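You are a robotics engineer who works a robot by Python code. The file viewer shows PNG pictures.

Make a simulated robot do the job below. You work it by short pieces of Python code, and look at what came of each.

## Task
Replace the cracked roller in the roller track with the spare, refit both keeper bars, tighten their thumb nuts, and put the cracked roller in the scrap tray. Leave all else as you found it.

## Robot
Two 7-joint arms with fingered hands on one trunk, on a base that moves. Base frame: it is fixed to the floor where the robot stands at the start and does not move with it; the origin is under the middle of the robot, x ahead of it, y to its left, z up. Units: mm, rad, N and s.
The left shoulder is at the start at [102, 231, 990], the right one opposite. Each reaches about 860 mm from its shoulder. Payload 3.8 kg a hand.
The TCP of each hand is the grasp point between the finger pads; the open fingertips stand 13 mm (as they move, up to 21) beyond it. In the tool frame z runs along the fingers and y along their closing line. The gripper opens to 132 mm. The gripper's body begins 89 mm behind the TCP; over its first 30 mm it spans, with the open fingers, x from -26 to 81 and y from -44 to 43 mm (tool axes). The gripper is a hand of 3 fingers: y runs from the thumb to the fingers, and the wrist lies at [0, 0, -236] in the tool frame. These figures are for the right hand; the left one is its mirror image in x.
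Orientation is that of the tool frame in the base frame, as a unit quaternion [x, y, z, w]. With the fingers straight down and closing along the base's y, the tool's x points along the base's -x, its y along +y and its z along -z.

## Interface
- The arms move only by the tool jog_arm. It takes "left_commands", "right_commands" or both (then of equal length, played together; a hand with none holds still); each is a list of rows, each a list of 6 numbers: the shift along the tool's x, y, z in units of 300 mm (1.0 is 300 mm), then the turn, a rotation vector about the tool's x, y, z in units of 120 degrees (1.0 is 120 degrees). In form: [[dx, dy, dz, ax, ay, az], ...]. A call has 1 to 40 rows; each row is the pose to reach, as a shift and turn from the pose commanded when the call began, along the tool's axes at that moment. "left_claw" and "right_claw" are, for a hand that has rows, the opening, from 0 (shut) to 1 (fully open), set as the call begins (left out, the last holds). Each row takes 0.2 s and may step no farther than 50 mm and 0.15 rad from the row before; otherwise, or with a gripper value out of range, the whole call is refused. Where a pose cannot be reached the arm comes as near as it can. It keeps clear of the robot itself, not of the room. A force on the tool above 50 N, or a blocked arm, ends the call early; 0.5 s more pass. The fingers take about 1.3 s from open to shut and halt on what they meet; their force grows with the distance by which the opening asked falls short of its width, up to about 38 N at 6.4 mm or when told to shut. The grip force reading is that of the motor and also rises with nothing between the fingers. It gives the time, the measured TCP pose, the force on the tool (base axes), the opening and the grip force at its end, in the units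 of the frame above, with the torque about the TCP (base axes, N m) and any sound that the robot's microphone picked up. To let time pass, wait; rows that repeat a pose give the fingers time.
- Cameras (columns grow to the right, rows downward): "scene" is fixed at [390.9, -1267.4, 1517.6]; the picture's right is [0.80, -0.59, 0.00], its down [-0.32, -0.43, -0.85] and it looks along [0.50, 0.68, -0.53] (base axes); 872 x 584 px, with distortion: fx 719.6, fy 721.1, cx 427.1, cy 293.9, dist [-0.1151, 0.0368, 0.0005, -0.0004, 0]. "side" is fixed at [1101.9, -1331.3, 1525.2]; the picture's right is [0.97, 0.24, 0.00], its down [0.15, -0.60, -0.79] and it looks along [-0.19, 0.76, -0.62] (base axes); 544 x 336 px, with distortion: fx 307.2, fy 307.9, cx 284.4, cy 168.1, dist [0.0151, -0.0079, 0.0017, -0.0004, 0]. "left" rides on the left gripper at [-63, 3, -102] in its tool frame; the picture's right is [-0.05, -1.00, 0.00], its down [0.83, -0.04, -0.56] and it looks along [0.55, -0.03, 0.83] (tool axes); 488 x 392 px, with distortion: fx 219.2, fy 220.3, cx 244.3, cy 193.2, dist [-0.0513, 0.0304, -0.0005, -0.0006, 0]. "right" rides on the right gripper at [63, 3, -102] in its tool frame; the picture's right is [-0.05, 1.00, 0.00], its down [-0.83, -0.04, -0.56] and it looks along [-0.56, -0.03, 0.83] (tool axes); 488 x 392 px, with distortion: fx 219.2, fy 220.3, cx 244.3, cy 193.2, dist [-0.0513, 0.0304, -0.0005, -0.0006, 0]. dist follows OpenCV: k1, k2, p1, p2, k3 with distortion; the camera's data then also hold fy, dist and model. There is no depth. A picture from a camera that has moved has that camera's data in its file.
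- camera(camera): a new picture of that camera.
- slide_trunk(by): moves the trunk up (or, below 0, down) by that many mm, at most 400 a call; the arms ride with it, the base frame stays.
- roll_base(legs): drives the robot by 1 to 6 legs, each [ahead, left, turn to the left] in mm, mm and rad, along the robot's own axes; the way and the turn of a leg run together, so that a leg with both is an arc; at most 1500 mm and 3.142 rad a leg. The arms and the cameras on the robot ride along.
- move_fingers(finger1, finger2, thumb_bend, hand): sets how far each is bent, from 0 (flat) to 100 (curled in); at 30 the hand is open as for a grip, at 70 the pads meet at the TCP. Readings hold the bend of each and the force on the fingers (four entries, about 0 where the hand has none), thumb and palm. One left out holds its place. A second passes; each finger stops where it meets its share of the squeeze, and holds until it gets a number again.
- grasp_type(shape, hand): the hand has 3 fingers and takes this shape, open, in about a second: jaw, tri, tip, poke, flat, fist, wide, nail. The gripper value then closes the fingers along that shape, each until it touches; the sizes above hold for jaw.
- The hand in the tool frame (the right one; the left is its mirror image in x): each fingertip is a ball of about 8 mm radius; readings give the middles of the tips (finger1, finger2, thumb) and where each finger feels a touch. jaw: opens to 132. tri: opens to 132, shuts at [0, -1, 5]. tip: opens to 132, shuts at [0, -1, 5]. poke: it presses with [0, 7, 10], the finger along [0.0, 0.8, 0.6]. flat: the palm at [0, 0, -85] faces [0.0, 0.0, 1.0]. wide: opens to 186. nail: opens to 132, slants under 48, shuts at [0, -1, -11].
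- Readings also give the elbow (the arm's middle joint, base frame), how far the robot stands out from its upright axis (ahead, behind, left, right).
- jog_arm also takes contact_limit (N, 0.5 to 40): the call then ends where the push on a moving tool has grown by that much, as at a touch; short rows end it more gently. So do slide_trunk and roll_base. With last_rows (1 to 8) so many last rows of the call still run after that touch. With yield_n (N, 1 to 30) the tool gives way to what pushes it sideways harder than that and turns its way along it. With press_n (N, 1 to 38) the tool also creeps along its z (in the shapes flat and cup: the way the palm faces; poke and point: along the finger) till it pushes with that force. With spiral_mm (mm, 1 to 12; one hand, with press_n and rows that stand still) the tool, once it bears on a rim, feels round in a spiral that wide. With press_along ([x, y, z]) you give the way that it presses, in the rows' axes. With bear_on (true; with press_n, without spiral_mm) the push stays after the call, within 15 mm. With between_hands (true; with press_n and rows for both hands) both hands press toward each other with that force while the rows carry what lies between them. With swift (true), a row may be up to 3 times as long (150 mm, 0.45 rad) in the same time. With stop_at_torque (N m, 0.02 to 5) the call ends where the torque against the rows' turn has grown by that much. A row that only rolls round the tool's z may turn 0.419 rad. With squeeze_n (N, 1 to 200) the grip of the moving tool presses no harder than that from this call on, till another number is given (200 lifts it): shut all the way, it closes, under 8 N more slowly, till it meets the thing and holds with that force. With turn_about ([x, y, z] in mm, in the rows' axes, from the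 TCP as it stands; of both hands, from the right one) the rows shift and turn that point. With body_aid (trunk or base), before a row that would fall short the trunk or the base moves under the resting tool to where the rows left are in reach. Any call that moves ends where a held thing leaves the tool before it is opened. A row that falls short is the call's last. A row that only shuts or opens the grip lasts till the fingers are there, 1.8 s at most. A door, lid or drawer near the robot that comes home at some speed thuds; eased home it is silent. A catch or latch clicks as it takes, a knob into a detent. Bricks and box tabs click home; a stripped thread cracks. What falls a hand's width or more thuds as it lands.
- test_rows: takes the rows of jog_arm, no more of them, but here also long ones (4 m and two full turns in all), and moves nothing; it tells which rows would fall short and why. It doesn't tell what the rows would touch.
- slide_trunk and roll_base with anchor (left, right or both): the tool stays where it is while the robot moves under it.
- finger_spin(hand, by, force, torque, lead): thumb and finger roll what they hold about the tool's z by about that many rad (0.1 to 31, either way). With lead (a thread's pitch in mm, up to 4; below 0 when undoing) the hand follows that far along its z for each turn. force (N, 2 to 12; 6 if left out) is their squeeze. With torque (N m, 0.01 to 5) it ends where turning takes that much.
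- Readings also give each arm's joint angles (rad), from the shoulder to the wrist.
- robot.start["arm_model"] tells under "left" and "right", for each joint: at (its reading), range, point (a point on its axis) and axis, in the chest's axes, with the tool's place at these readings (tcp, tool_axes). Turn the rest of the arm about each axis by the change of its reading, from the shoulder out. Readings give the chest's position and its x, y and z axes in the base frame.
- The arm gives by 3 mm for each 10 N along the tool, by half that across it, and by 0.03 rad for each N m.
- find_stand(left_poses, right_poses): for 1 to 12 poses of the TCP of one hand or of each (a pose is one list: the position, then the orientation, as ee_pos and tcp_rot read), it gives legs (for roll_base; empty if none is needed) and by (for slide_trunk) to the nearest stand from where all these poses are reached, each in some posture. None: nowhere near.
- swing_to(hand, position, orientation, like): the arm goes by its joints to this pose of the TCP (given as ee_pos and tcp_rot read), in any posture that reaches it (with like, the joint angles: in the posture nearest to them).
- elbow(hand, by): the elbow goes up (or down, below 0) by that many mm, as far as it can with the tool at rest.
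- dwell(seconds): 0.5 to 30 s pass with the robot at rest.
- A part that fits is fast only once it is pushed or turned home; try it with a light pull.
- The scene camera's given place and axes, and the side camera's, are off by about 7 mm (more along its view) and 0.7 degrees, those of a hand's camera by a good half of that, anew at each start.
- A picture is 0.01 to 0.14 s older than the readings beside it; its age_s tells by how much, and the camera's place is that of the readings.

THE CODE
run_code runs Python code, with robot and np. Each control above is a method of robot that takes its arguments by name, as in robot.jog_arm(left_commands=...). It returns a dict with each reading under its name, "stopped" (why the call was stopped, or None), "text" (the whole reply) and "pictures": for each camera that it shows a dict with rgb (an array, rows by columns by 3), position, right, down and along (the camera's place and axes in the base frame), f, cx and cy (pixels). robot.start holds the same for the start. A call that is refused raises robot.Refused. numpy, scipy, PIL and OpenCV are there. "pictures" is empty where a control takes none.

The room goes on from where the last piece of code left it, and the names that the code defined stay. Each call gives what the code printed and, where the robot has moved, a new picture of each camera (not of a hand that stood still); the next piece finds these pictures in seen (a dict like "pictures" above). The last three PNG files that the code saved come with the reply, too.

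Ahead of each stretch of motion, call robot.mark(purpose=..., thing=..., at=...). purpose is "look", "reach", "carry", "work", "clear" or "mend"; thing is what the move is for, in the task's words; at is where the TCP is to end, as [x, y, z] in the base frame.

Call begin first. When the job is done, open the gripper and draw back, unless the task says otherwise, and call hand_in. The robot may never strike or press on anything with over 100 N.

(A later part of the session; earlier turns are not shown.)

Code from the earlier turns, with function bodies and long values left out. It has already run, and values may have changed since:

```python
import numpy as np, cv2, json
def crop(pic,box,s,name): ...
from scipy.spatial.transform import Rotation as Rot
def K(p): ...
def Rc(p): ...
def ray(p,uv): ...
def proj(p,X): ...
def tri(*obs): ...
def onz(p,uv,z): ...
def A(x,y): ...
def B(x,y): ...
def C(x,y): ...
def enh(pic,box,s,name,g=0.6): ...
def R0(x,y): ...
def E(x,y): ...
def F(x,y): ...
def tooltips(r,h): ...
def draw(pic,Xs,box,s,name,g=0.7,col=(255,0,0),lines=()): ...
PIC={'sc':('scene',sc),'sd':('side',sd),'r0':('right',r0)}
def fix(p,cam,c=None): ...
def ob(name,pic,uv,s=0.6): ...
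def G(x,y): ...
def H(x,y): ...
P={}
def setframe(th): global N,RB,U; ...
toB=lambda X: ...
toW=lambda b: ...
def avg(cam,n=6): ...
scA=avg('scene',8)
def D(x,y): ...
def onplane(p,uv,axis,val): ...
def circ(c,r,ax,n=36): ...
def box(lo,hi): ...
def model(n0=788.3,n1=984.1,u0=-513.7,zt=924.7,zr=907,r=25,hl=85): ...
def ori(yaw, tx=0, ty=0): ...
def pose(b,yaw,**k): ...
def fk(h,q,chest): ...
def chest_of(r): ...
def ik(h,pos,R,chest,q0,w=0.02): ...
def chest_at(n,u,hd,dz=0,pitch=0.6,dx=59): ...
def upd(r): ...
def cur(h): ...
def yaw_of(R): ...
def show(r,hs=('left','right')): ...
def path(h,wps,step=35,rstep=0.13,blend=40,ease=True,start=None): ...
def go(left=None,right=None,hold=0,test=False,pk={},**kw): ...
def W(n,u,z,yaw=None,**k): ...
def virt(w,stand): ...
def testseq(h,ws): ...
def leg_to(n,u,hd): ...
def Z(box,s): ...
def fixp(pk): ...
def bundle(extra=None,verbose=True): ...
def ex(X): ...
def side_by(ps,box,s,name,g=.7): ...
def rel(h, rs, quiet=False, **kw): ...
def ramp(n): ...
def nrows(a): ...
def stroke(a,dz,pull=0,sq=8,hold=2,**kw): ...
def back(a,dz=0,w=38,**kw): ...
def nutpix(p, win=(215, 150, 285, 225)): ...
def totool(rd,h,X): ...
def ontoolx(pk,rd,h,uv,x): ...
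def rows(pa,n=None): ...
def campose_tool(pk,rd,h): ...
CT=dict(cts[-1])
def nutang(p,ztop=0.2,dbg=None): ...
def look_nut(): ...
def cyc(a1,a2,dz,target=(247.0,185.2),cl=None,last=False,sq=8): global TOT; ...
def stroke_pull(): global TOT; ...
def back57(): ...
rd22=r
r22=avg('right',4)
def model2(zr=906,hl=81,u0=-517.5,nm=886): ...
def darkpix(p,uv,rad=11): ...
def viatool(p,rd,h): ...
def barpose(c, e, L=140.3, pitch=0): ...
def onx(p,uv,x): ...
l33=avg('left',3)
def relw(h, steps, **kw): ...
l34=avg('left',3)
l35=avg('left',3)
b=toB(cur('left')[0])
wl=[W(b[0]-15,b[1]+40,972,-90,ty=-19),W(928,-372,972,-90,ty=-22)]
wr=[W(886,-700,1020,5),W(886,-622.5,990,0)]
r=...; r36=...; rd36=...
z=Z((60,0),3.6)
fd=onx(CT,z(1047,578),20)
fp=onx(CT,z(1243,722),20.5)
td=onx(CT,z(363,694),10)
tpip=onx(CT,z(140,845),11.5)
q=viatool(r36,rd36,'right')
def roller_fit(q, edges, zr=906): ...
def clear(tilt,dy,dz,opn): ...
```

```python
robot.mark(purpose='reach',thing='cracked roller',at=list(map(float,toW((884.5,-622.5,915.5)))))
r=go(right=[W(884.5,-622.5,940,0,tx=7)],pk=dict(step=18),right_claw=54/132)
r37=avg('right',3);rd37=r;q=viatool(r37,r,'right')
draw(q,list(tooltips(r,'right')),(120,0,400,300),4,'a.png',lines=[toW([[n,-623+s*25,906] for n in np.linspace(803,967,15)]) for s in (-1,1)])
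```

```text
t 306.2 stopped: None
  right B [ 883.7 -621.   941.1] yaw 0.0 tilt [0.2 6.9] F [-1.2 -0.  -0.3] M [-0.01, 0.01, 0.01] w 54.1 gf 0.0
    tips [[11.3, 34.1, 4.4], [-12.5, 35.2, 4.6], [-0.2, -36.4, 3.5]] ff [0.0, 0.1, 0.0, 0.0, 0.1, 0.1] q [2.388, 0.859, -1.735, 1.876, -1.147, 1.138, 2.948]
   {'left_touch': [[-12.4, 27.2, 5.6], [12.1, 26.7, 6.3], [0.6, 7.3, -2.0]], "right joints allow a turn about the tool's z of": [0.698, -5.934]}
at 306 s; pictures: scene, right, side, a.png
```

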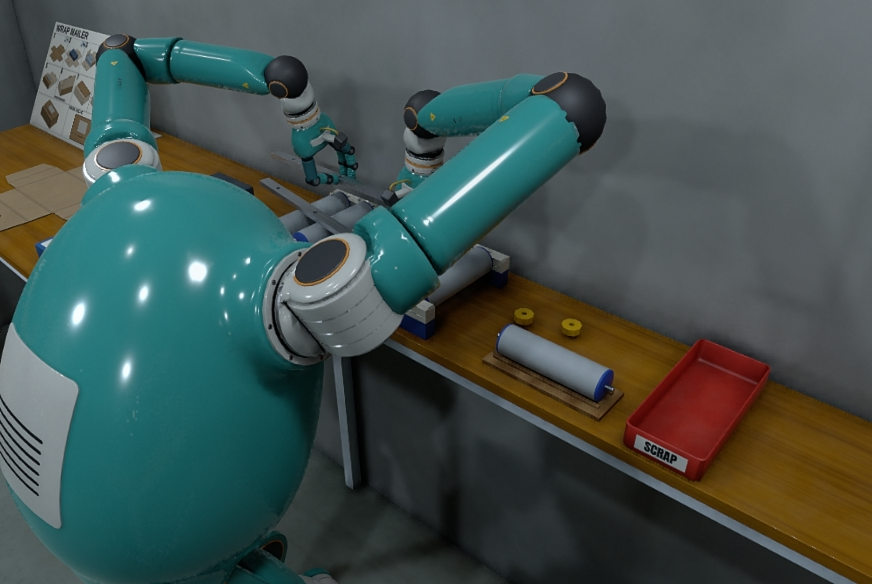

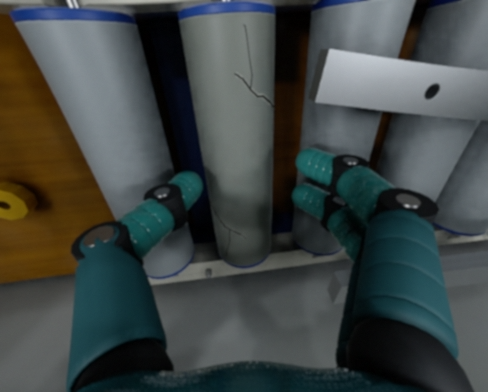

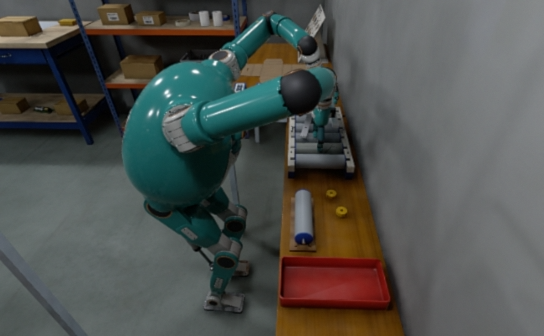

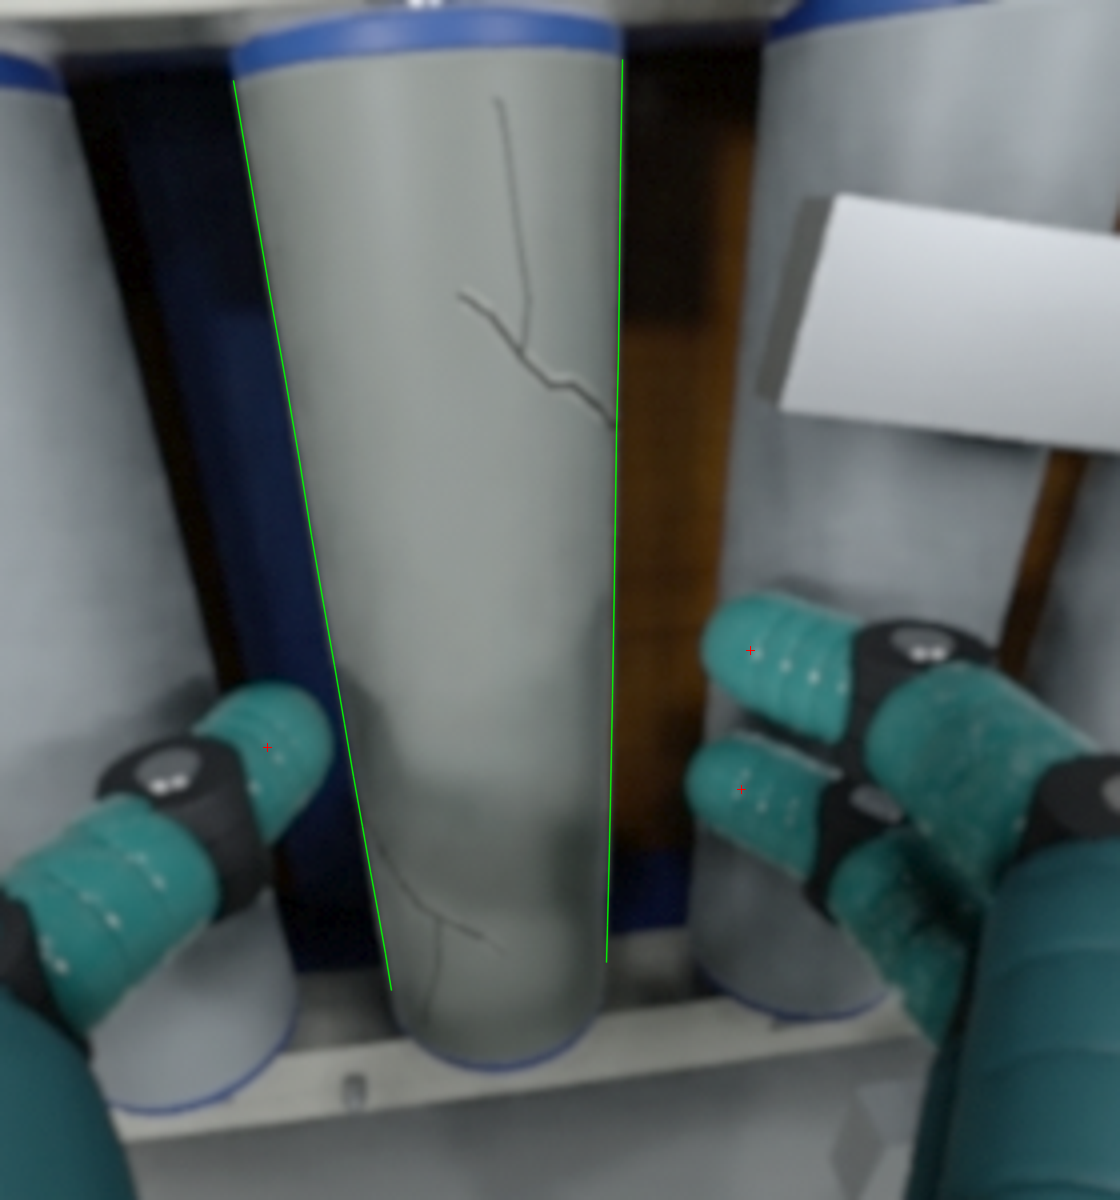

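```python
r=relw('right',[[0.6*min(1,2*s),-1.8*min(1,2*s),-25.5*s,0,0,0] for s in (.2,.4,.58,.72,.84,.93,1)],right_claw=50.8/132,contact_limit=5)
r38=avg('right',3);rd38=r
r=rel('right',[[0]*6]*3,right_claw=0,squeeze_n=22)
r39=avg('right',3);rd39=r
side_by([r38,r39],(110,0,410,330),2.4,'a.png')
```

```text
t 308.0 stopped: None
  right B [ 885.5 -622.7  914.2] yaw 0.0 tilt [0.2 6.9] F [-1.   1.   0.1] M [-0.07, 0.01, 0.01] w 51.1 gf 0.1
    tips [[12.5, 32.7, 4.8], [-12.1, 34.5, 5.0], [-0.9, -33.4, 3.8]] ff [0.0, 0.1, 0.0, 0.1, 1.3, 0.0] q [2.347, 0.848, -1.761, 1.887, -1.199, 1.094, 2.96]
   {'left_touch': [[-12.0, 27.2, 6.0], [11.6, 26.7, 6.0], [0.2, 6.6, -2.0]], 'right_touch': [None, None, [-0.1, -50.6, -12.9]], "right joints allow a turn about the tool's z of": [0.698, -5.934]}
   t 309.3 stopped: None
  right B [ 886.  -623.7  914.3] yaw 0.0 tilt [0.2 6.9] F [ 1.1 -1.   0.2] M [-0.0, -0.02, 0.01] w 42.1 gf 22.1
    tips [[12.1, 28.8, 5.7], [-12.2, 28.4, 4.1], [-0.1, -29.3, 4.6]] ff [9.8, 10.5, 0.0, 0.1, 20.4, 0.0] q [2.346, 0.85, -1.763, 1.888, -1.199, 1.093, 2.96]
   {'left_mean force': [-0.17, 0.12, -2.48], 'left_touch': [[-12.5, 26.4, 6.5], [11.7, 26.6, 5.9], [1.0, 7.6, -2.5]], 'right_mean force': [-0.07, -0.19, 0.2], 'right_touch': [[11.7, 23.6, 4.8], [-10.8, 24.2, 5.1], [0.2, -23.1, 5.5]], "right joints allow a turn about the tool's z of": [0.698, -5.934]}
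at 309 s; pictures: scene, right, side, a.png
```

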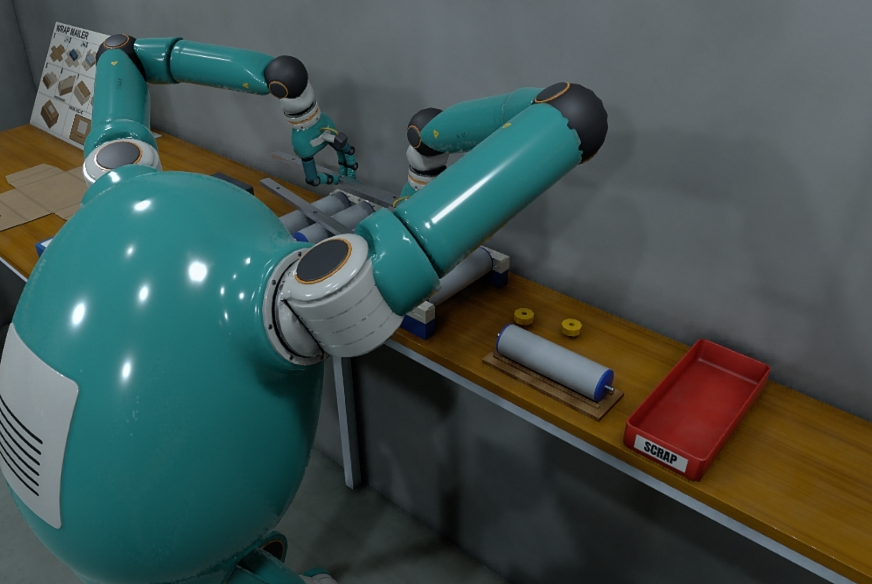

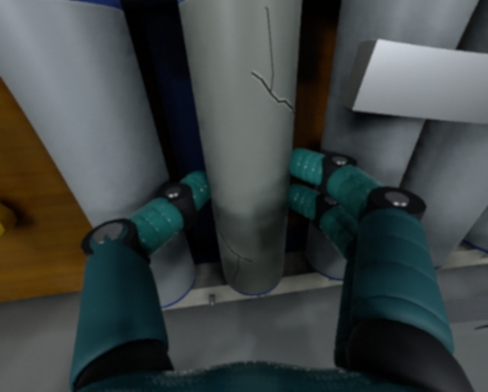

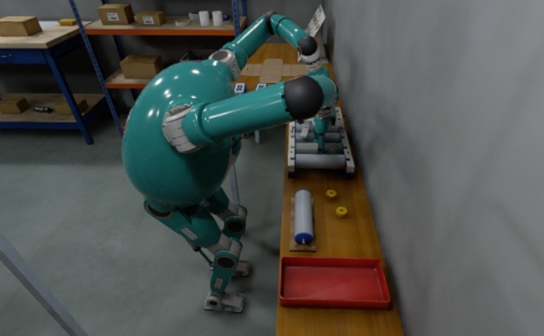

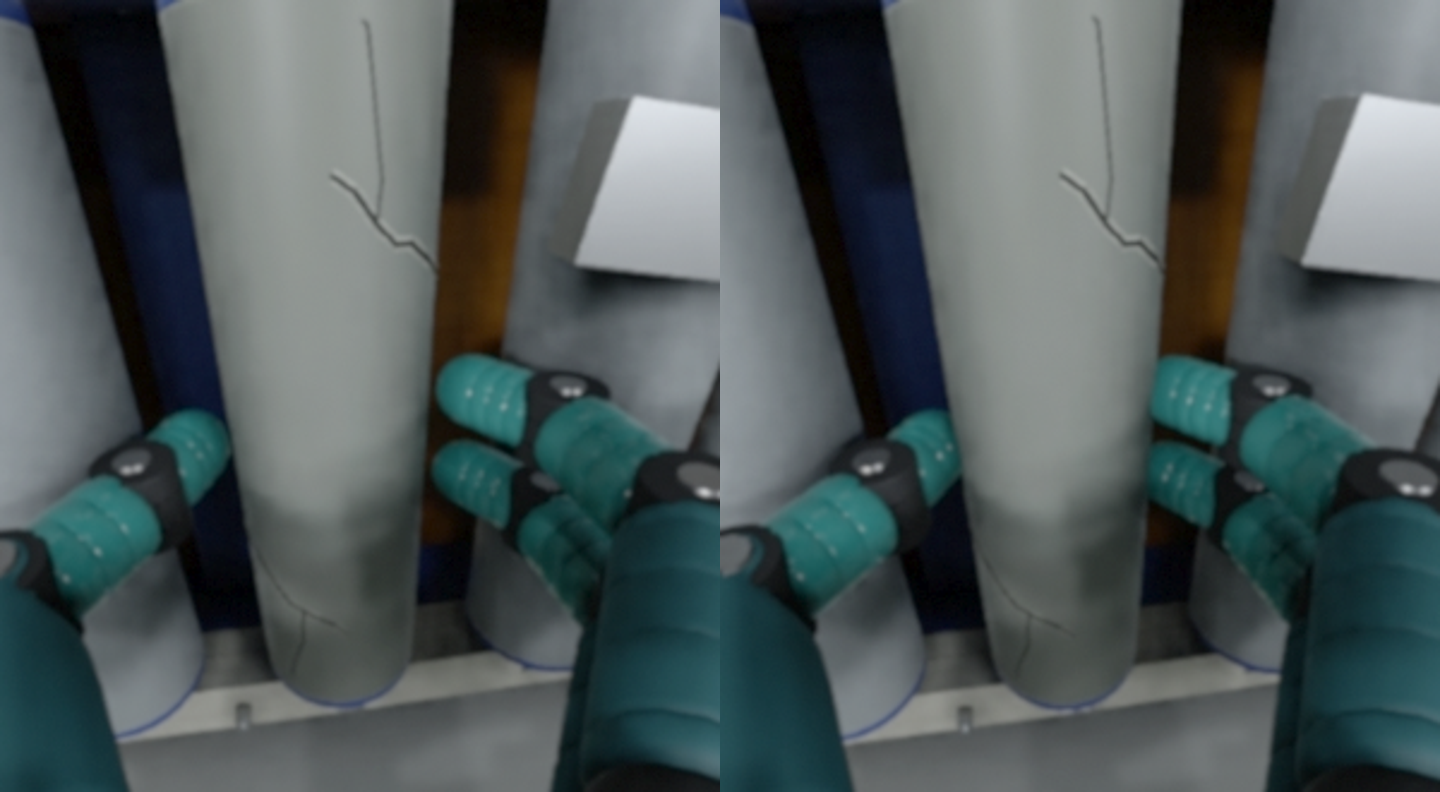

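```python
TR=np.array([toB(P['tray%d'%i]) for i in (1,2,3,4)]);print(TR,TR.mean(0))
tc=TR.mean(0)
robot.mark(purpose='carry',thing='cracked roller',at=list(map(float,toW((tc[0],tc[1],894)))))
r=relw('right',[[0,0,d,0,0,0] for d in (3,7,12,17,22,27)],contact_limit=14)
r40=avg('right',3);rd40=r
if r['stopped'] is None and r['right_gripper_force']>10:
    b=toB(cur('right')[0])
    wr=[W(b[0],b[1]-3,1005,0,tx=7),W(tc[0],tc[1],1005,0,tx=2),W(tc[0],tc[1],945,0)]
    r=go(right=wr,test=True,pk=dict(blend=40))
    if 'short' not in r['text']:
        r=go(right=wr,pk=dict(blend=40))
        r41=avg('right',4);rd41=r;q=viatool(r41,r,'right')
        draw(q,[P['tray%d'%i] for i in (1,2,3,4)],(0,0,488,392),2.8,'a.png')
```

```text
[[  770.4 -1077.2   899.3]
 [ 1006.1 -1076.5   897.2]
 [ 1003.5 -1181.4   898.7]
 [  770.3 -1179.3   896.5]] [  887.6 -1128.6   897.9]
t 310.9 stopped: None
  right B [ 885.9 -624.2  942.2] yaw 0.0 tilt [0.2 6.9] F [ 0.6 -0.2 -1.3] M [-0.01, 0.02, 0.01] w 42.0 gf 22.1
    tips [[12.1, 28.8, 5.7], [-12.2, 28.4, 4.1], [-0.1, -29.3, 4.6]] ff [9.8, 10.5, 0.1, 0.1, 19.3, 0.0] q [2.382, 0.869, -1.73, 1.874, -1.148, 1.147, 2.937]
   {'left_touch': [[-11.7, 26.7, 6.6], [11.1, 26.8, 5.8], [-0.2, 6.7, -1.7]], 'right_touch': [[11.9, 24.4, 4.8], [-11.2, 24.4, 5.7], [0.0, -22.1, 4.8]], "right joints allow a turn about the tool's z of": [0.698, -5.934]}
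   20 every row is in reach
right fingertips at the last pose, as now bent (base frame): [[1090.0, -885.0, 940.0], [1114.0, -880.0, 940.0], [1114.0, -940.0, 941.0]]
t 315.5 stopped: None
  right B [  887.4 -1128.7   943.7] yaw 0.1 tilt [ 0.1 -0. ] F [ 0.3  0.  -0.8] M [-0.02, -0.03, 0.02] w 41.8 gf 21.7
    tips [[12.1, 28.8, 5.7], [-12.2, 28.4, 4.1], [-0.1, -29.3, 4.6]] ff [9.6, 10.2, 0.0, 0.0, 18.8, 0.0] q [2.149, 1.869, -1.785, 1.646, -1.302, 1.484, 1.74]
   {'left_touch': [[-12.0, 27.1, 5.9], [11.7, 27.0, 5.8], [0.3, 6.9, -2.1]], 'right_touch': [[12.3, 23.7, 5.4], [-11.6, 23.9, 6.5], [0.3, -22.8, 4.8]], "right joints allow a turn about the tool's z of": [1.222, -4.712]}
at 316 s; pictures: scene, right, side, a.png
```

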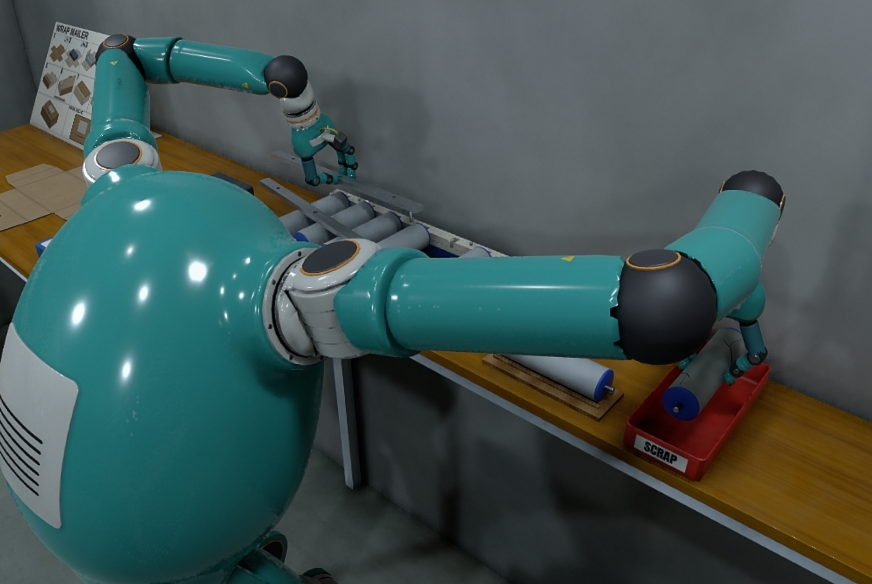

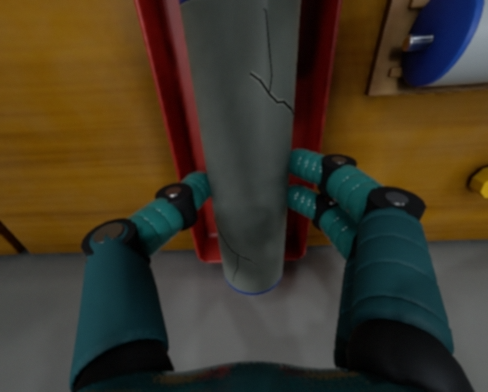

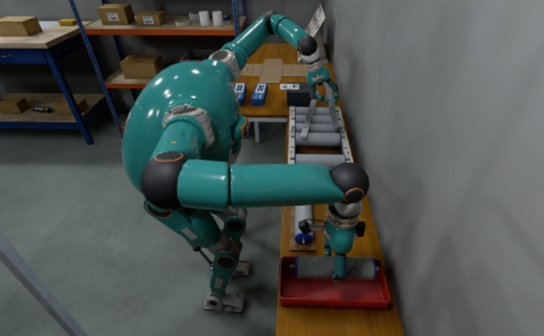

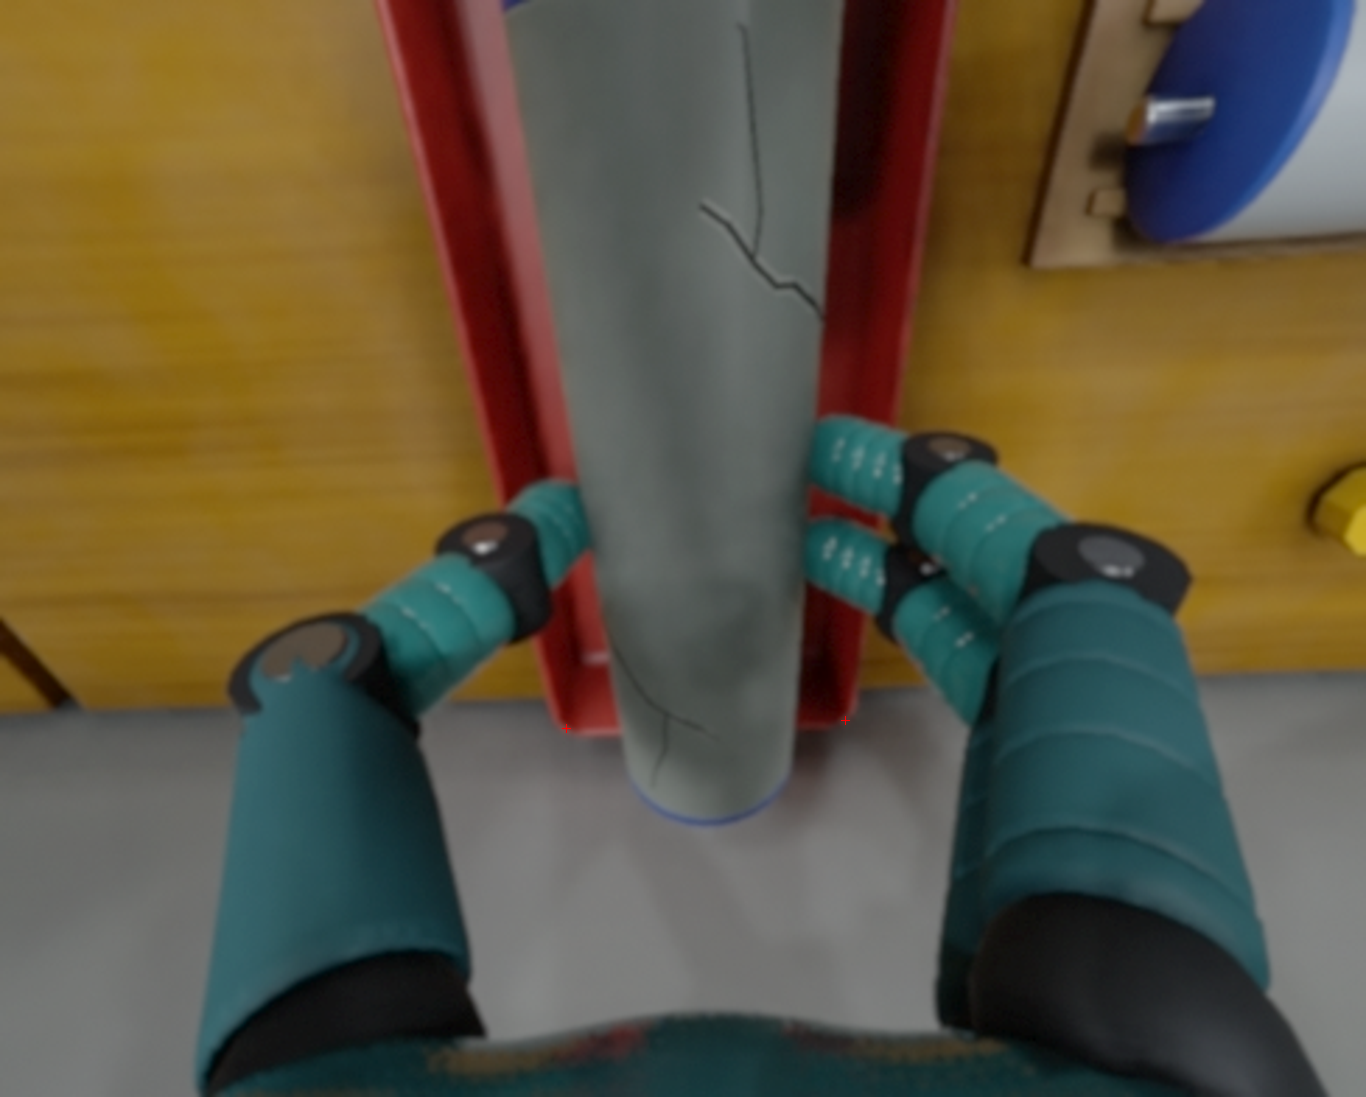

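```python
r=relw('right',[[0,0,-d,0,0,0] for d in (8,20,31,37)],quiet=True)
r=relw('right',[[0,0,-d,0,0,0] for d in (3,6,8,10,12,14,16,18)],contact_limit=2)
if r['stopped']:
    robot.mark(purpose='clear',thing='cracked roller',at=list(map(float,cur('right')[0]+[0,0,45])))
    r=rel('right',[[0]*6,[0,0,-6,0,0,0],[0,0,-22,0,0,0],[0,0,-45,0,0,0]],right_claw=56/132)
    r42=avg('right',4);rd42=r
```

```text
t 318.4 stopped: stopped in row 6 (right hand): the force on the tool changed by as much as was asked; the commanded pose now lies on the row's line, as far along as the tool got
  right B [  888.3 -1127.8   897.1] yaw 0.2 tilt [ 0.1 -0. ] F [-0.7 -0.4 -1.9] M [0.01, -0.0, -0.02] w 41.8 gf 22.3
    tips [[12.1, 28.8, 5.7], [-12.2, 28.4, 4.1], [-0.1, -29.3, 4.6]] ff [9.4, 10.2, 0.0, 0.0, 18.8, 0.0] q [2.053, 1.85, -1.82, 1.669, -1.311, 1.346, 1.745]
   {'left_touch': [[-11.2, 27.6, 5.8], [11.7, 27.0, 5.8], [-0.1, 6.9, -2.0]], 'right_touch': [[11.8, 23.8, 5.1], [-10.8, 23.9, 6.3], [0.0, -22.7, 5.5]], "right joints allow a turn about the tool's z of": [1.222, -4.712], 'stopped in row 6 (right hand)': "the force on the tool changed by as much as was asked; the commanded pose now lies on the row's line, as far along as the tool got"}
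   t 320.5 stopped: None
  right B [  889.5 -1127.3   943.5] yaw 0.1 tilt [ 0.1 -0. ] F [-0.5 -0.2  0.2] M [-0.02, -0.01, -0.03] w 56.0 gf 0.0
    tips [[11.5, 35.7, 5.2], [-12.3, 36.4, 5.0], [-0.1, -37.0, 4.9]] ff [0.0, 0.1, 0.0, 0.0, 0.0, 0.0] q [2.105, 1.864, -1.738, 1.641, -1.302, 1.485, 1.74]
   {'left_touch': [[-11.9, 26.7, 6.3], [12.0, 26.7, 6.1], [-0.6, 6.9, -1.6]], "right joints allow a turn about the tool's z of": [1.222, -4.712]}
at 320 s; pictures: scene, right, side
```

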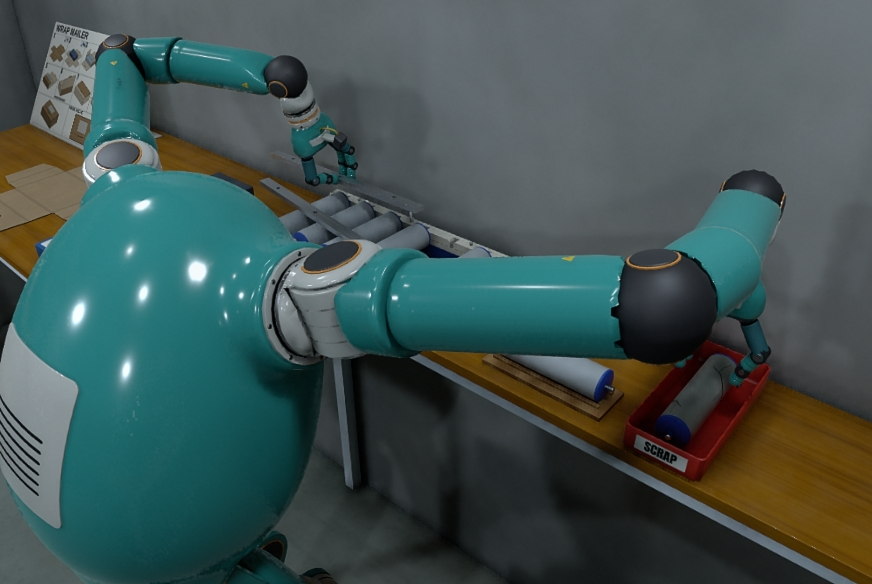

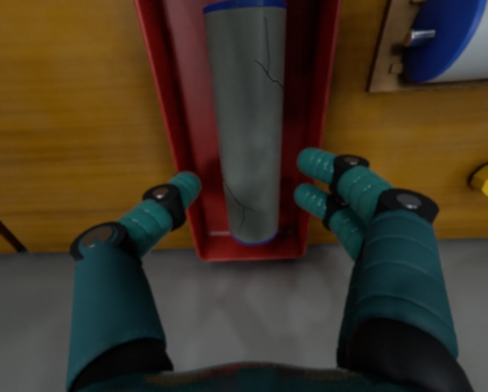

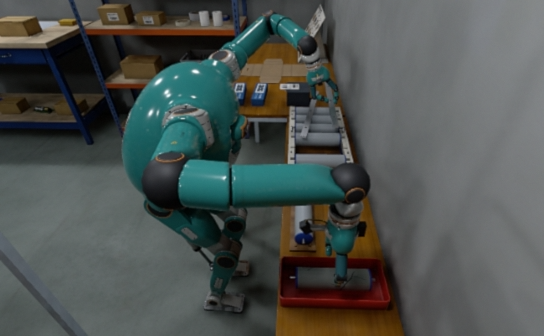

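```python
def spare(n=823.5,u=-929,z=892,yaw=0,hl=83,pin=99):
    R=Rot.from_euler('z',yaw,degrees=True);L=[]
    for s in (-1,1):
        for h,r_ in ((hl,25),(pin,4)):
            t=np.linspace(0,2*np.pi,37);X=np.c_[r_*np.cos(t),0*t+s*h,r_*np.sin(t)];L.append(toW(R.apply(X)+[n,u,z]))
    return L
draw(viatool(r22,rd22,'right'),[],(0,0,300,130),4.8,'a.png',lines=spare())
draw(viatool(r42,rd42,'right'),[],(350,0,488,120),8,'b.png',lines=spare())
draw(fix(scA,'scene'),[],(475,310,635,425),8,'c.png',lines=spare())
```

```text
at 320 s; pictures: a.png, b.png, c.png
```

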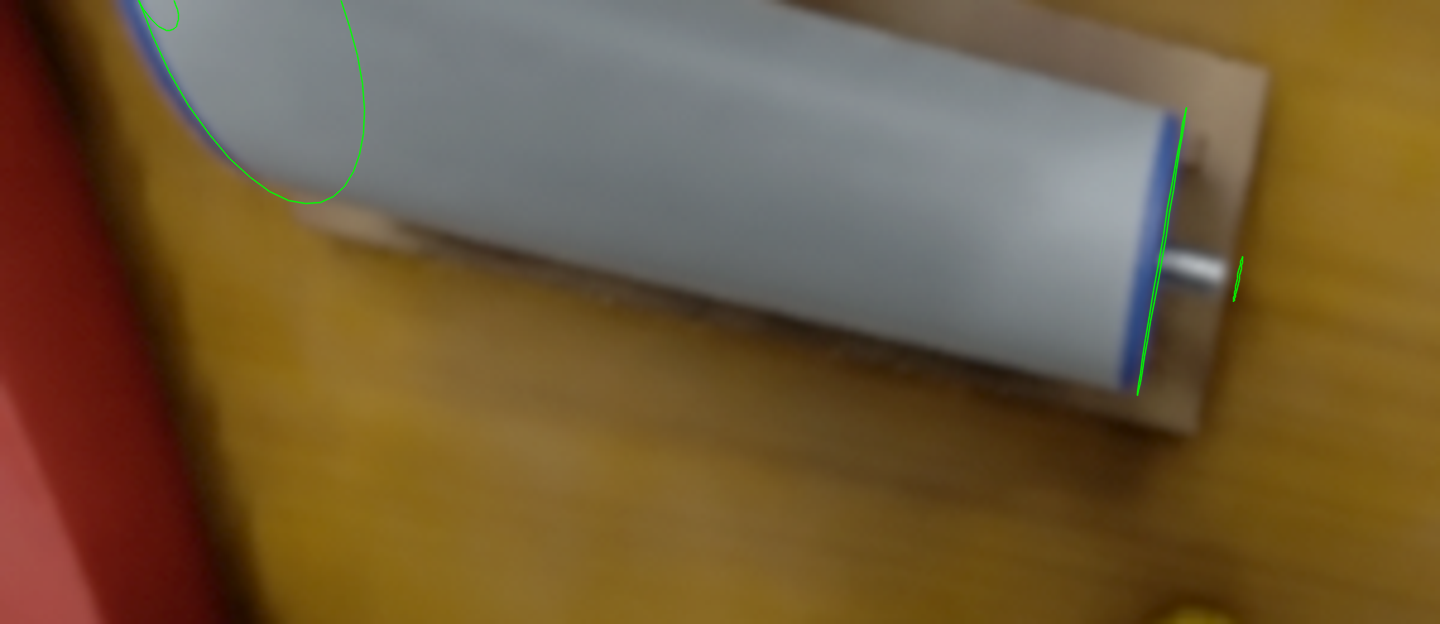

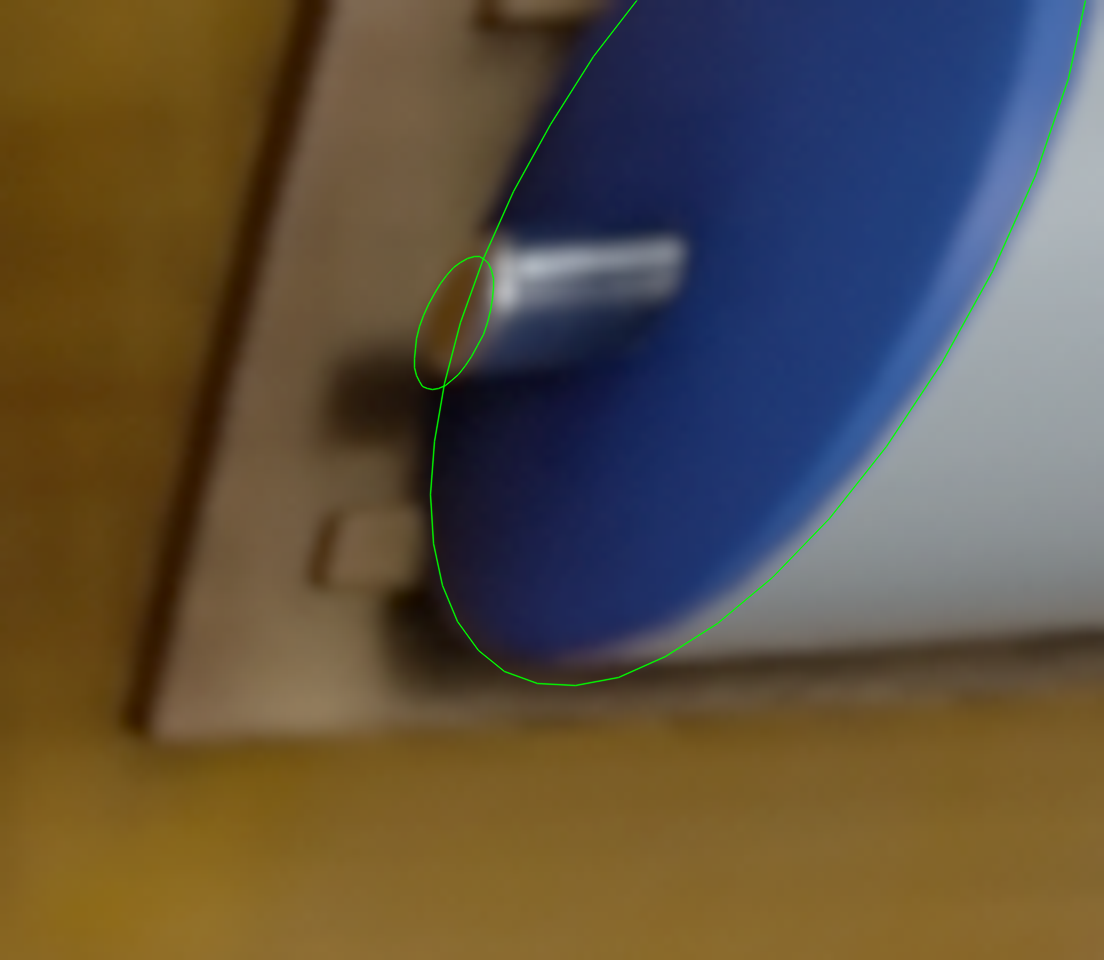

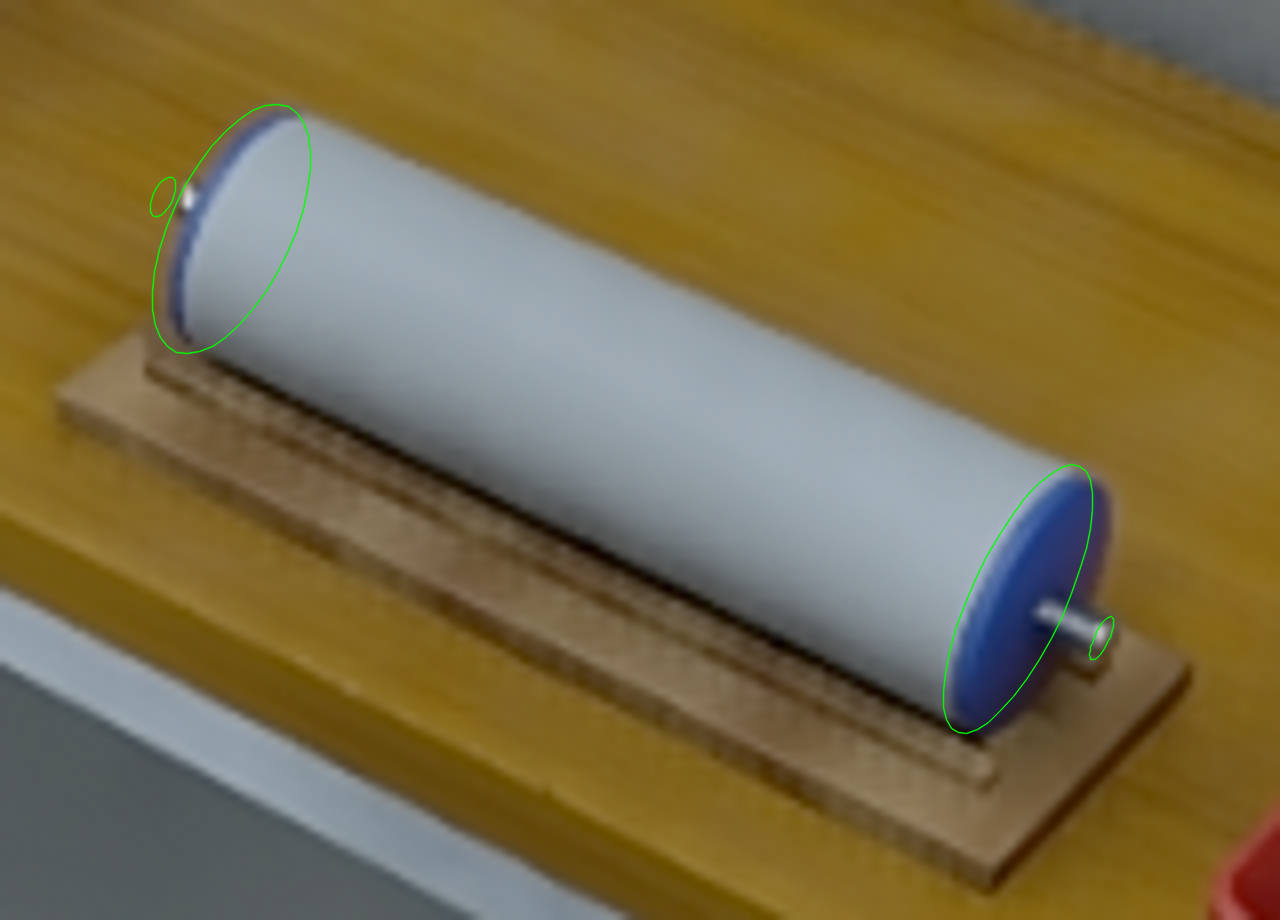

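```python
robot.mark(purpose='reach',thing='spare roller',at=list(map(float,toW((823.3,-931.5,900)))))
wr=[W(880,-1100,985,15),W(830,-950,985,80),W(823.3,-931.5,945,90)]
r=go(right=wr,test=True,pk=dict(blend=40,rstep=.14))
if 'short' not in r['text']:
    r=go(right=wr,pk=dict(blend=40,rstep=.14),right_claw=64/132)
    r43=avg('right',4);rd43=r
    draw(viatool(r43,r,'right'),[],(120,0,380,330),3.6,'a.png',lines=spare(823.3,-931.5,pin=96))
```

```text
14 every row is in reach
right fingertips at the last pose, as now bent (base frame): [[969.0, -753.0, 939.0], [964.0, -730.0, 939.0], [1038.0, -726.0, 940.0]]
t 323.7 stopped: None
  right B [ 821.1 -931.   942.5] yaw 90.0 tilt [-0.2  0. ] F [-0.1 -0.7  0.3] M [-0.01, 0.02, -0.03] w 63.3 gf 0.1
    tips [[12.2, 39.8, 5.6], [-12.0, 40.3, 4.7], [-0.2, -41.2, 4.7]] ff [0.1, 0.0, 0.0, 0.0, 0.0, 0.0] q [2.197, 1.796, -1.658, 2.265, -1.297, 1.454, 0.885]
   {'left_touch': [[-12.0, 26.6, 5.8], [12.1, 27.4, 5.8], [-0.2, 7.5, -2.0]], "right joints allow a turn about the tool's z of": [2.094, -3.84]}
at 324 s; pictures: scene, right, side, a.png
```

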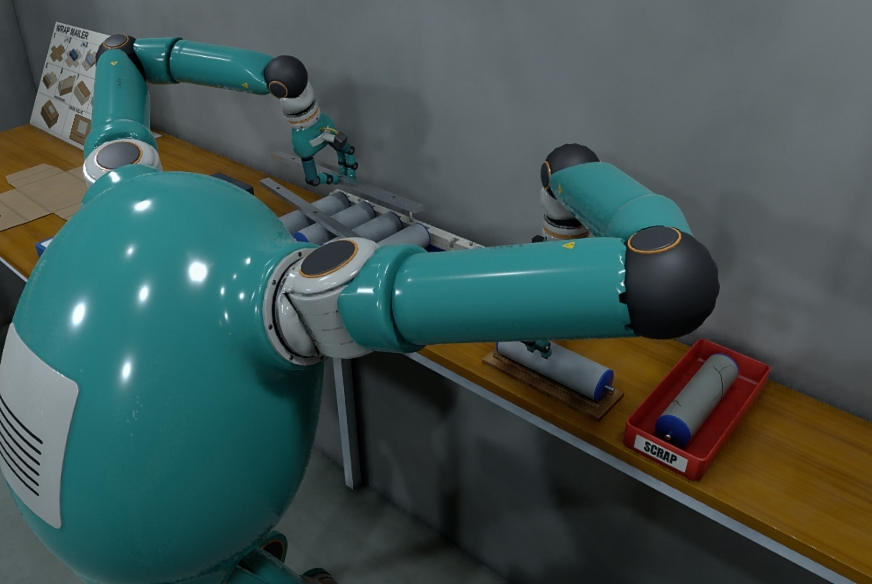

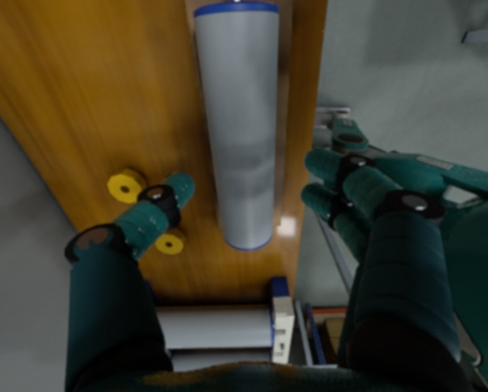

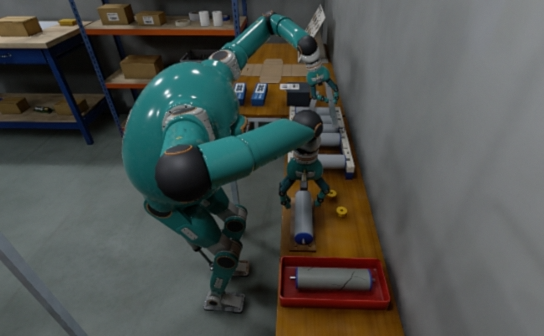

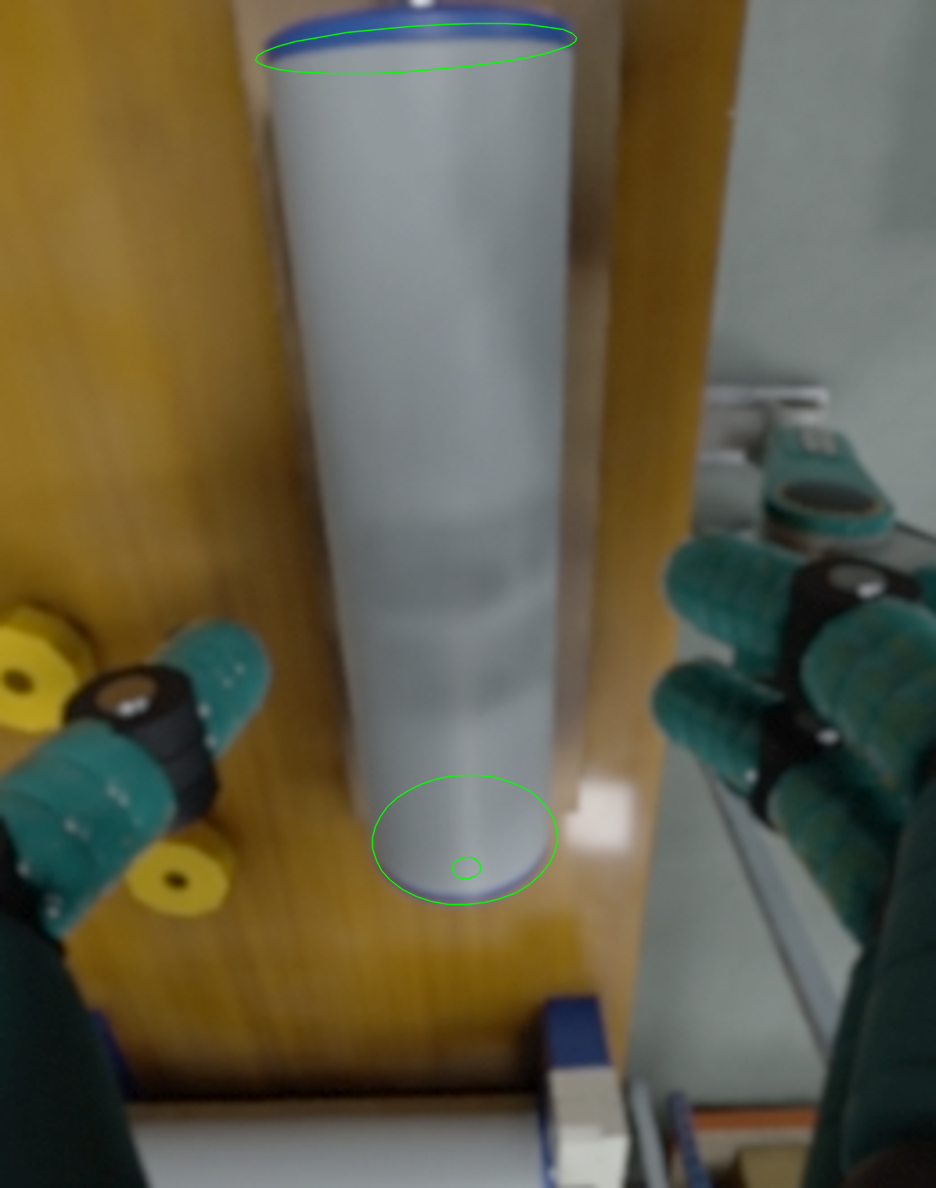

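```python
r=relw('right',[[2.2*min(1,2*s),-1.5*min(1,2*s),-42.2*s,0,0,0] for s in (.15,.45,.75,.92,1)],quiet=True,right_claw=58/132)
r=rel('right',[[0]*6]*3,right_claw=0,squeeze_n=22)
r44=avg('right',3);rd44=r
side_by([r39,r44],(130,0,380,330),2.8,'a.png')
```

```text
t 326.6 stopped: None
  right B [ 824.  -932.1  904.4] yaw 90.0 tilt [-0.2  0. ] F [ 0.2 -0.5  0.5] M [0.0, 0.01, 0.02] w 42.3 gf 22.0
    tips [[12.4, 29.3, 4.9], [-12.0, 28.9, 4.2], [-0.4, -29.0, 2.6]] ff [9.5, 9.9, 0.0, 0.1, 19.9, 0.0] q [2.101, 1.772, -1.696, 2.274, -1.388, 1.349, 0.897]
   {'left_mean force': [0.08, 0.06, -2.09], 'left_touch': [[-12.0, 27.0, 6.0], [12.3, 26.9, 5.8], [0.0, 6.9, -2.3]], 'right_mean force': [-0.28, -0.23, 0.15], 'right_touch': [[11.6, 24.4, 5.9], [-10.0, 25.0, 7.0], [0.0, -21.8, 4.1]], "right joints allow a turn about the tool's z of": [2.094, -3.84]}
at 327 s; pictures: scene, right, side, a.png
```

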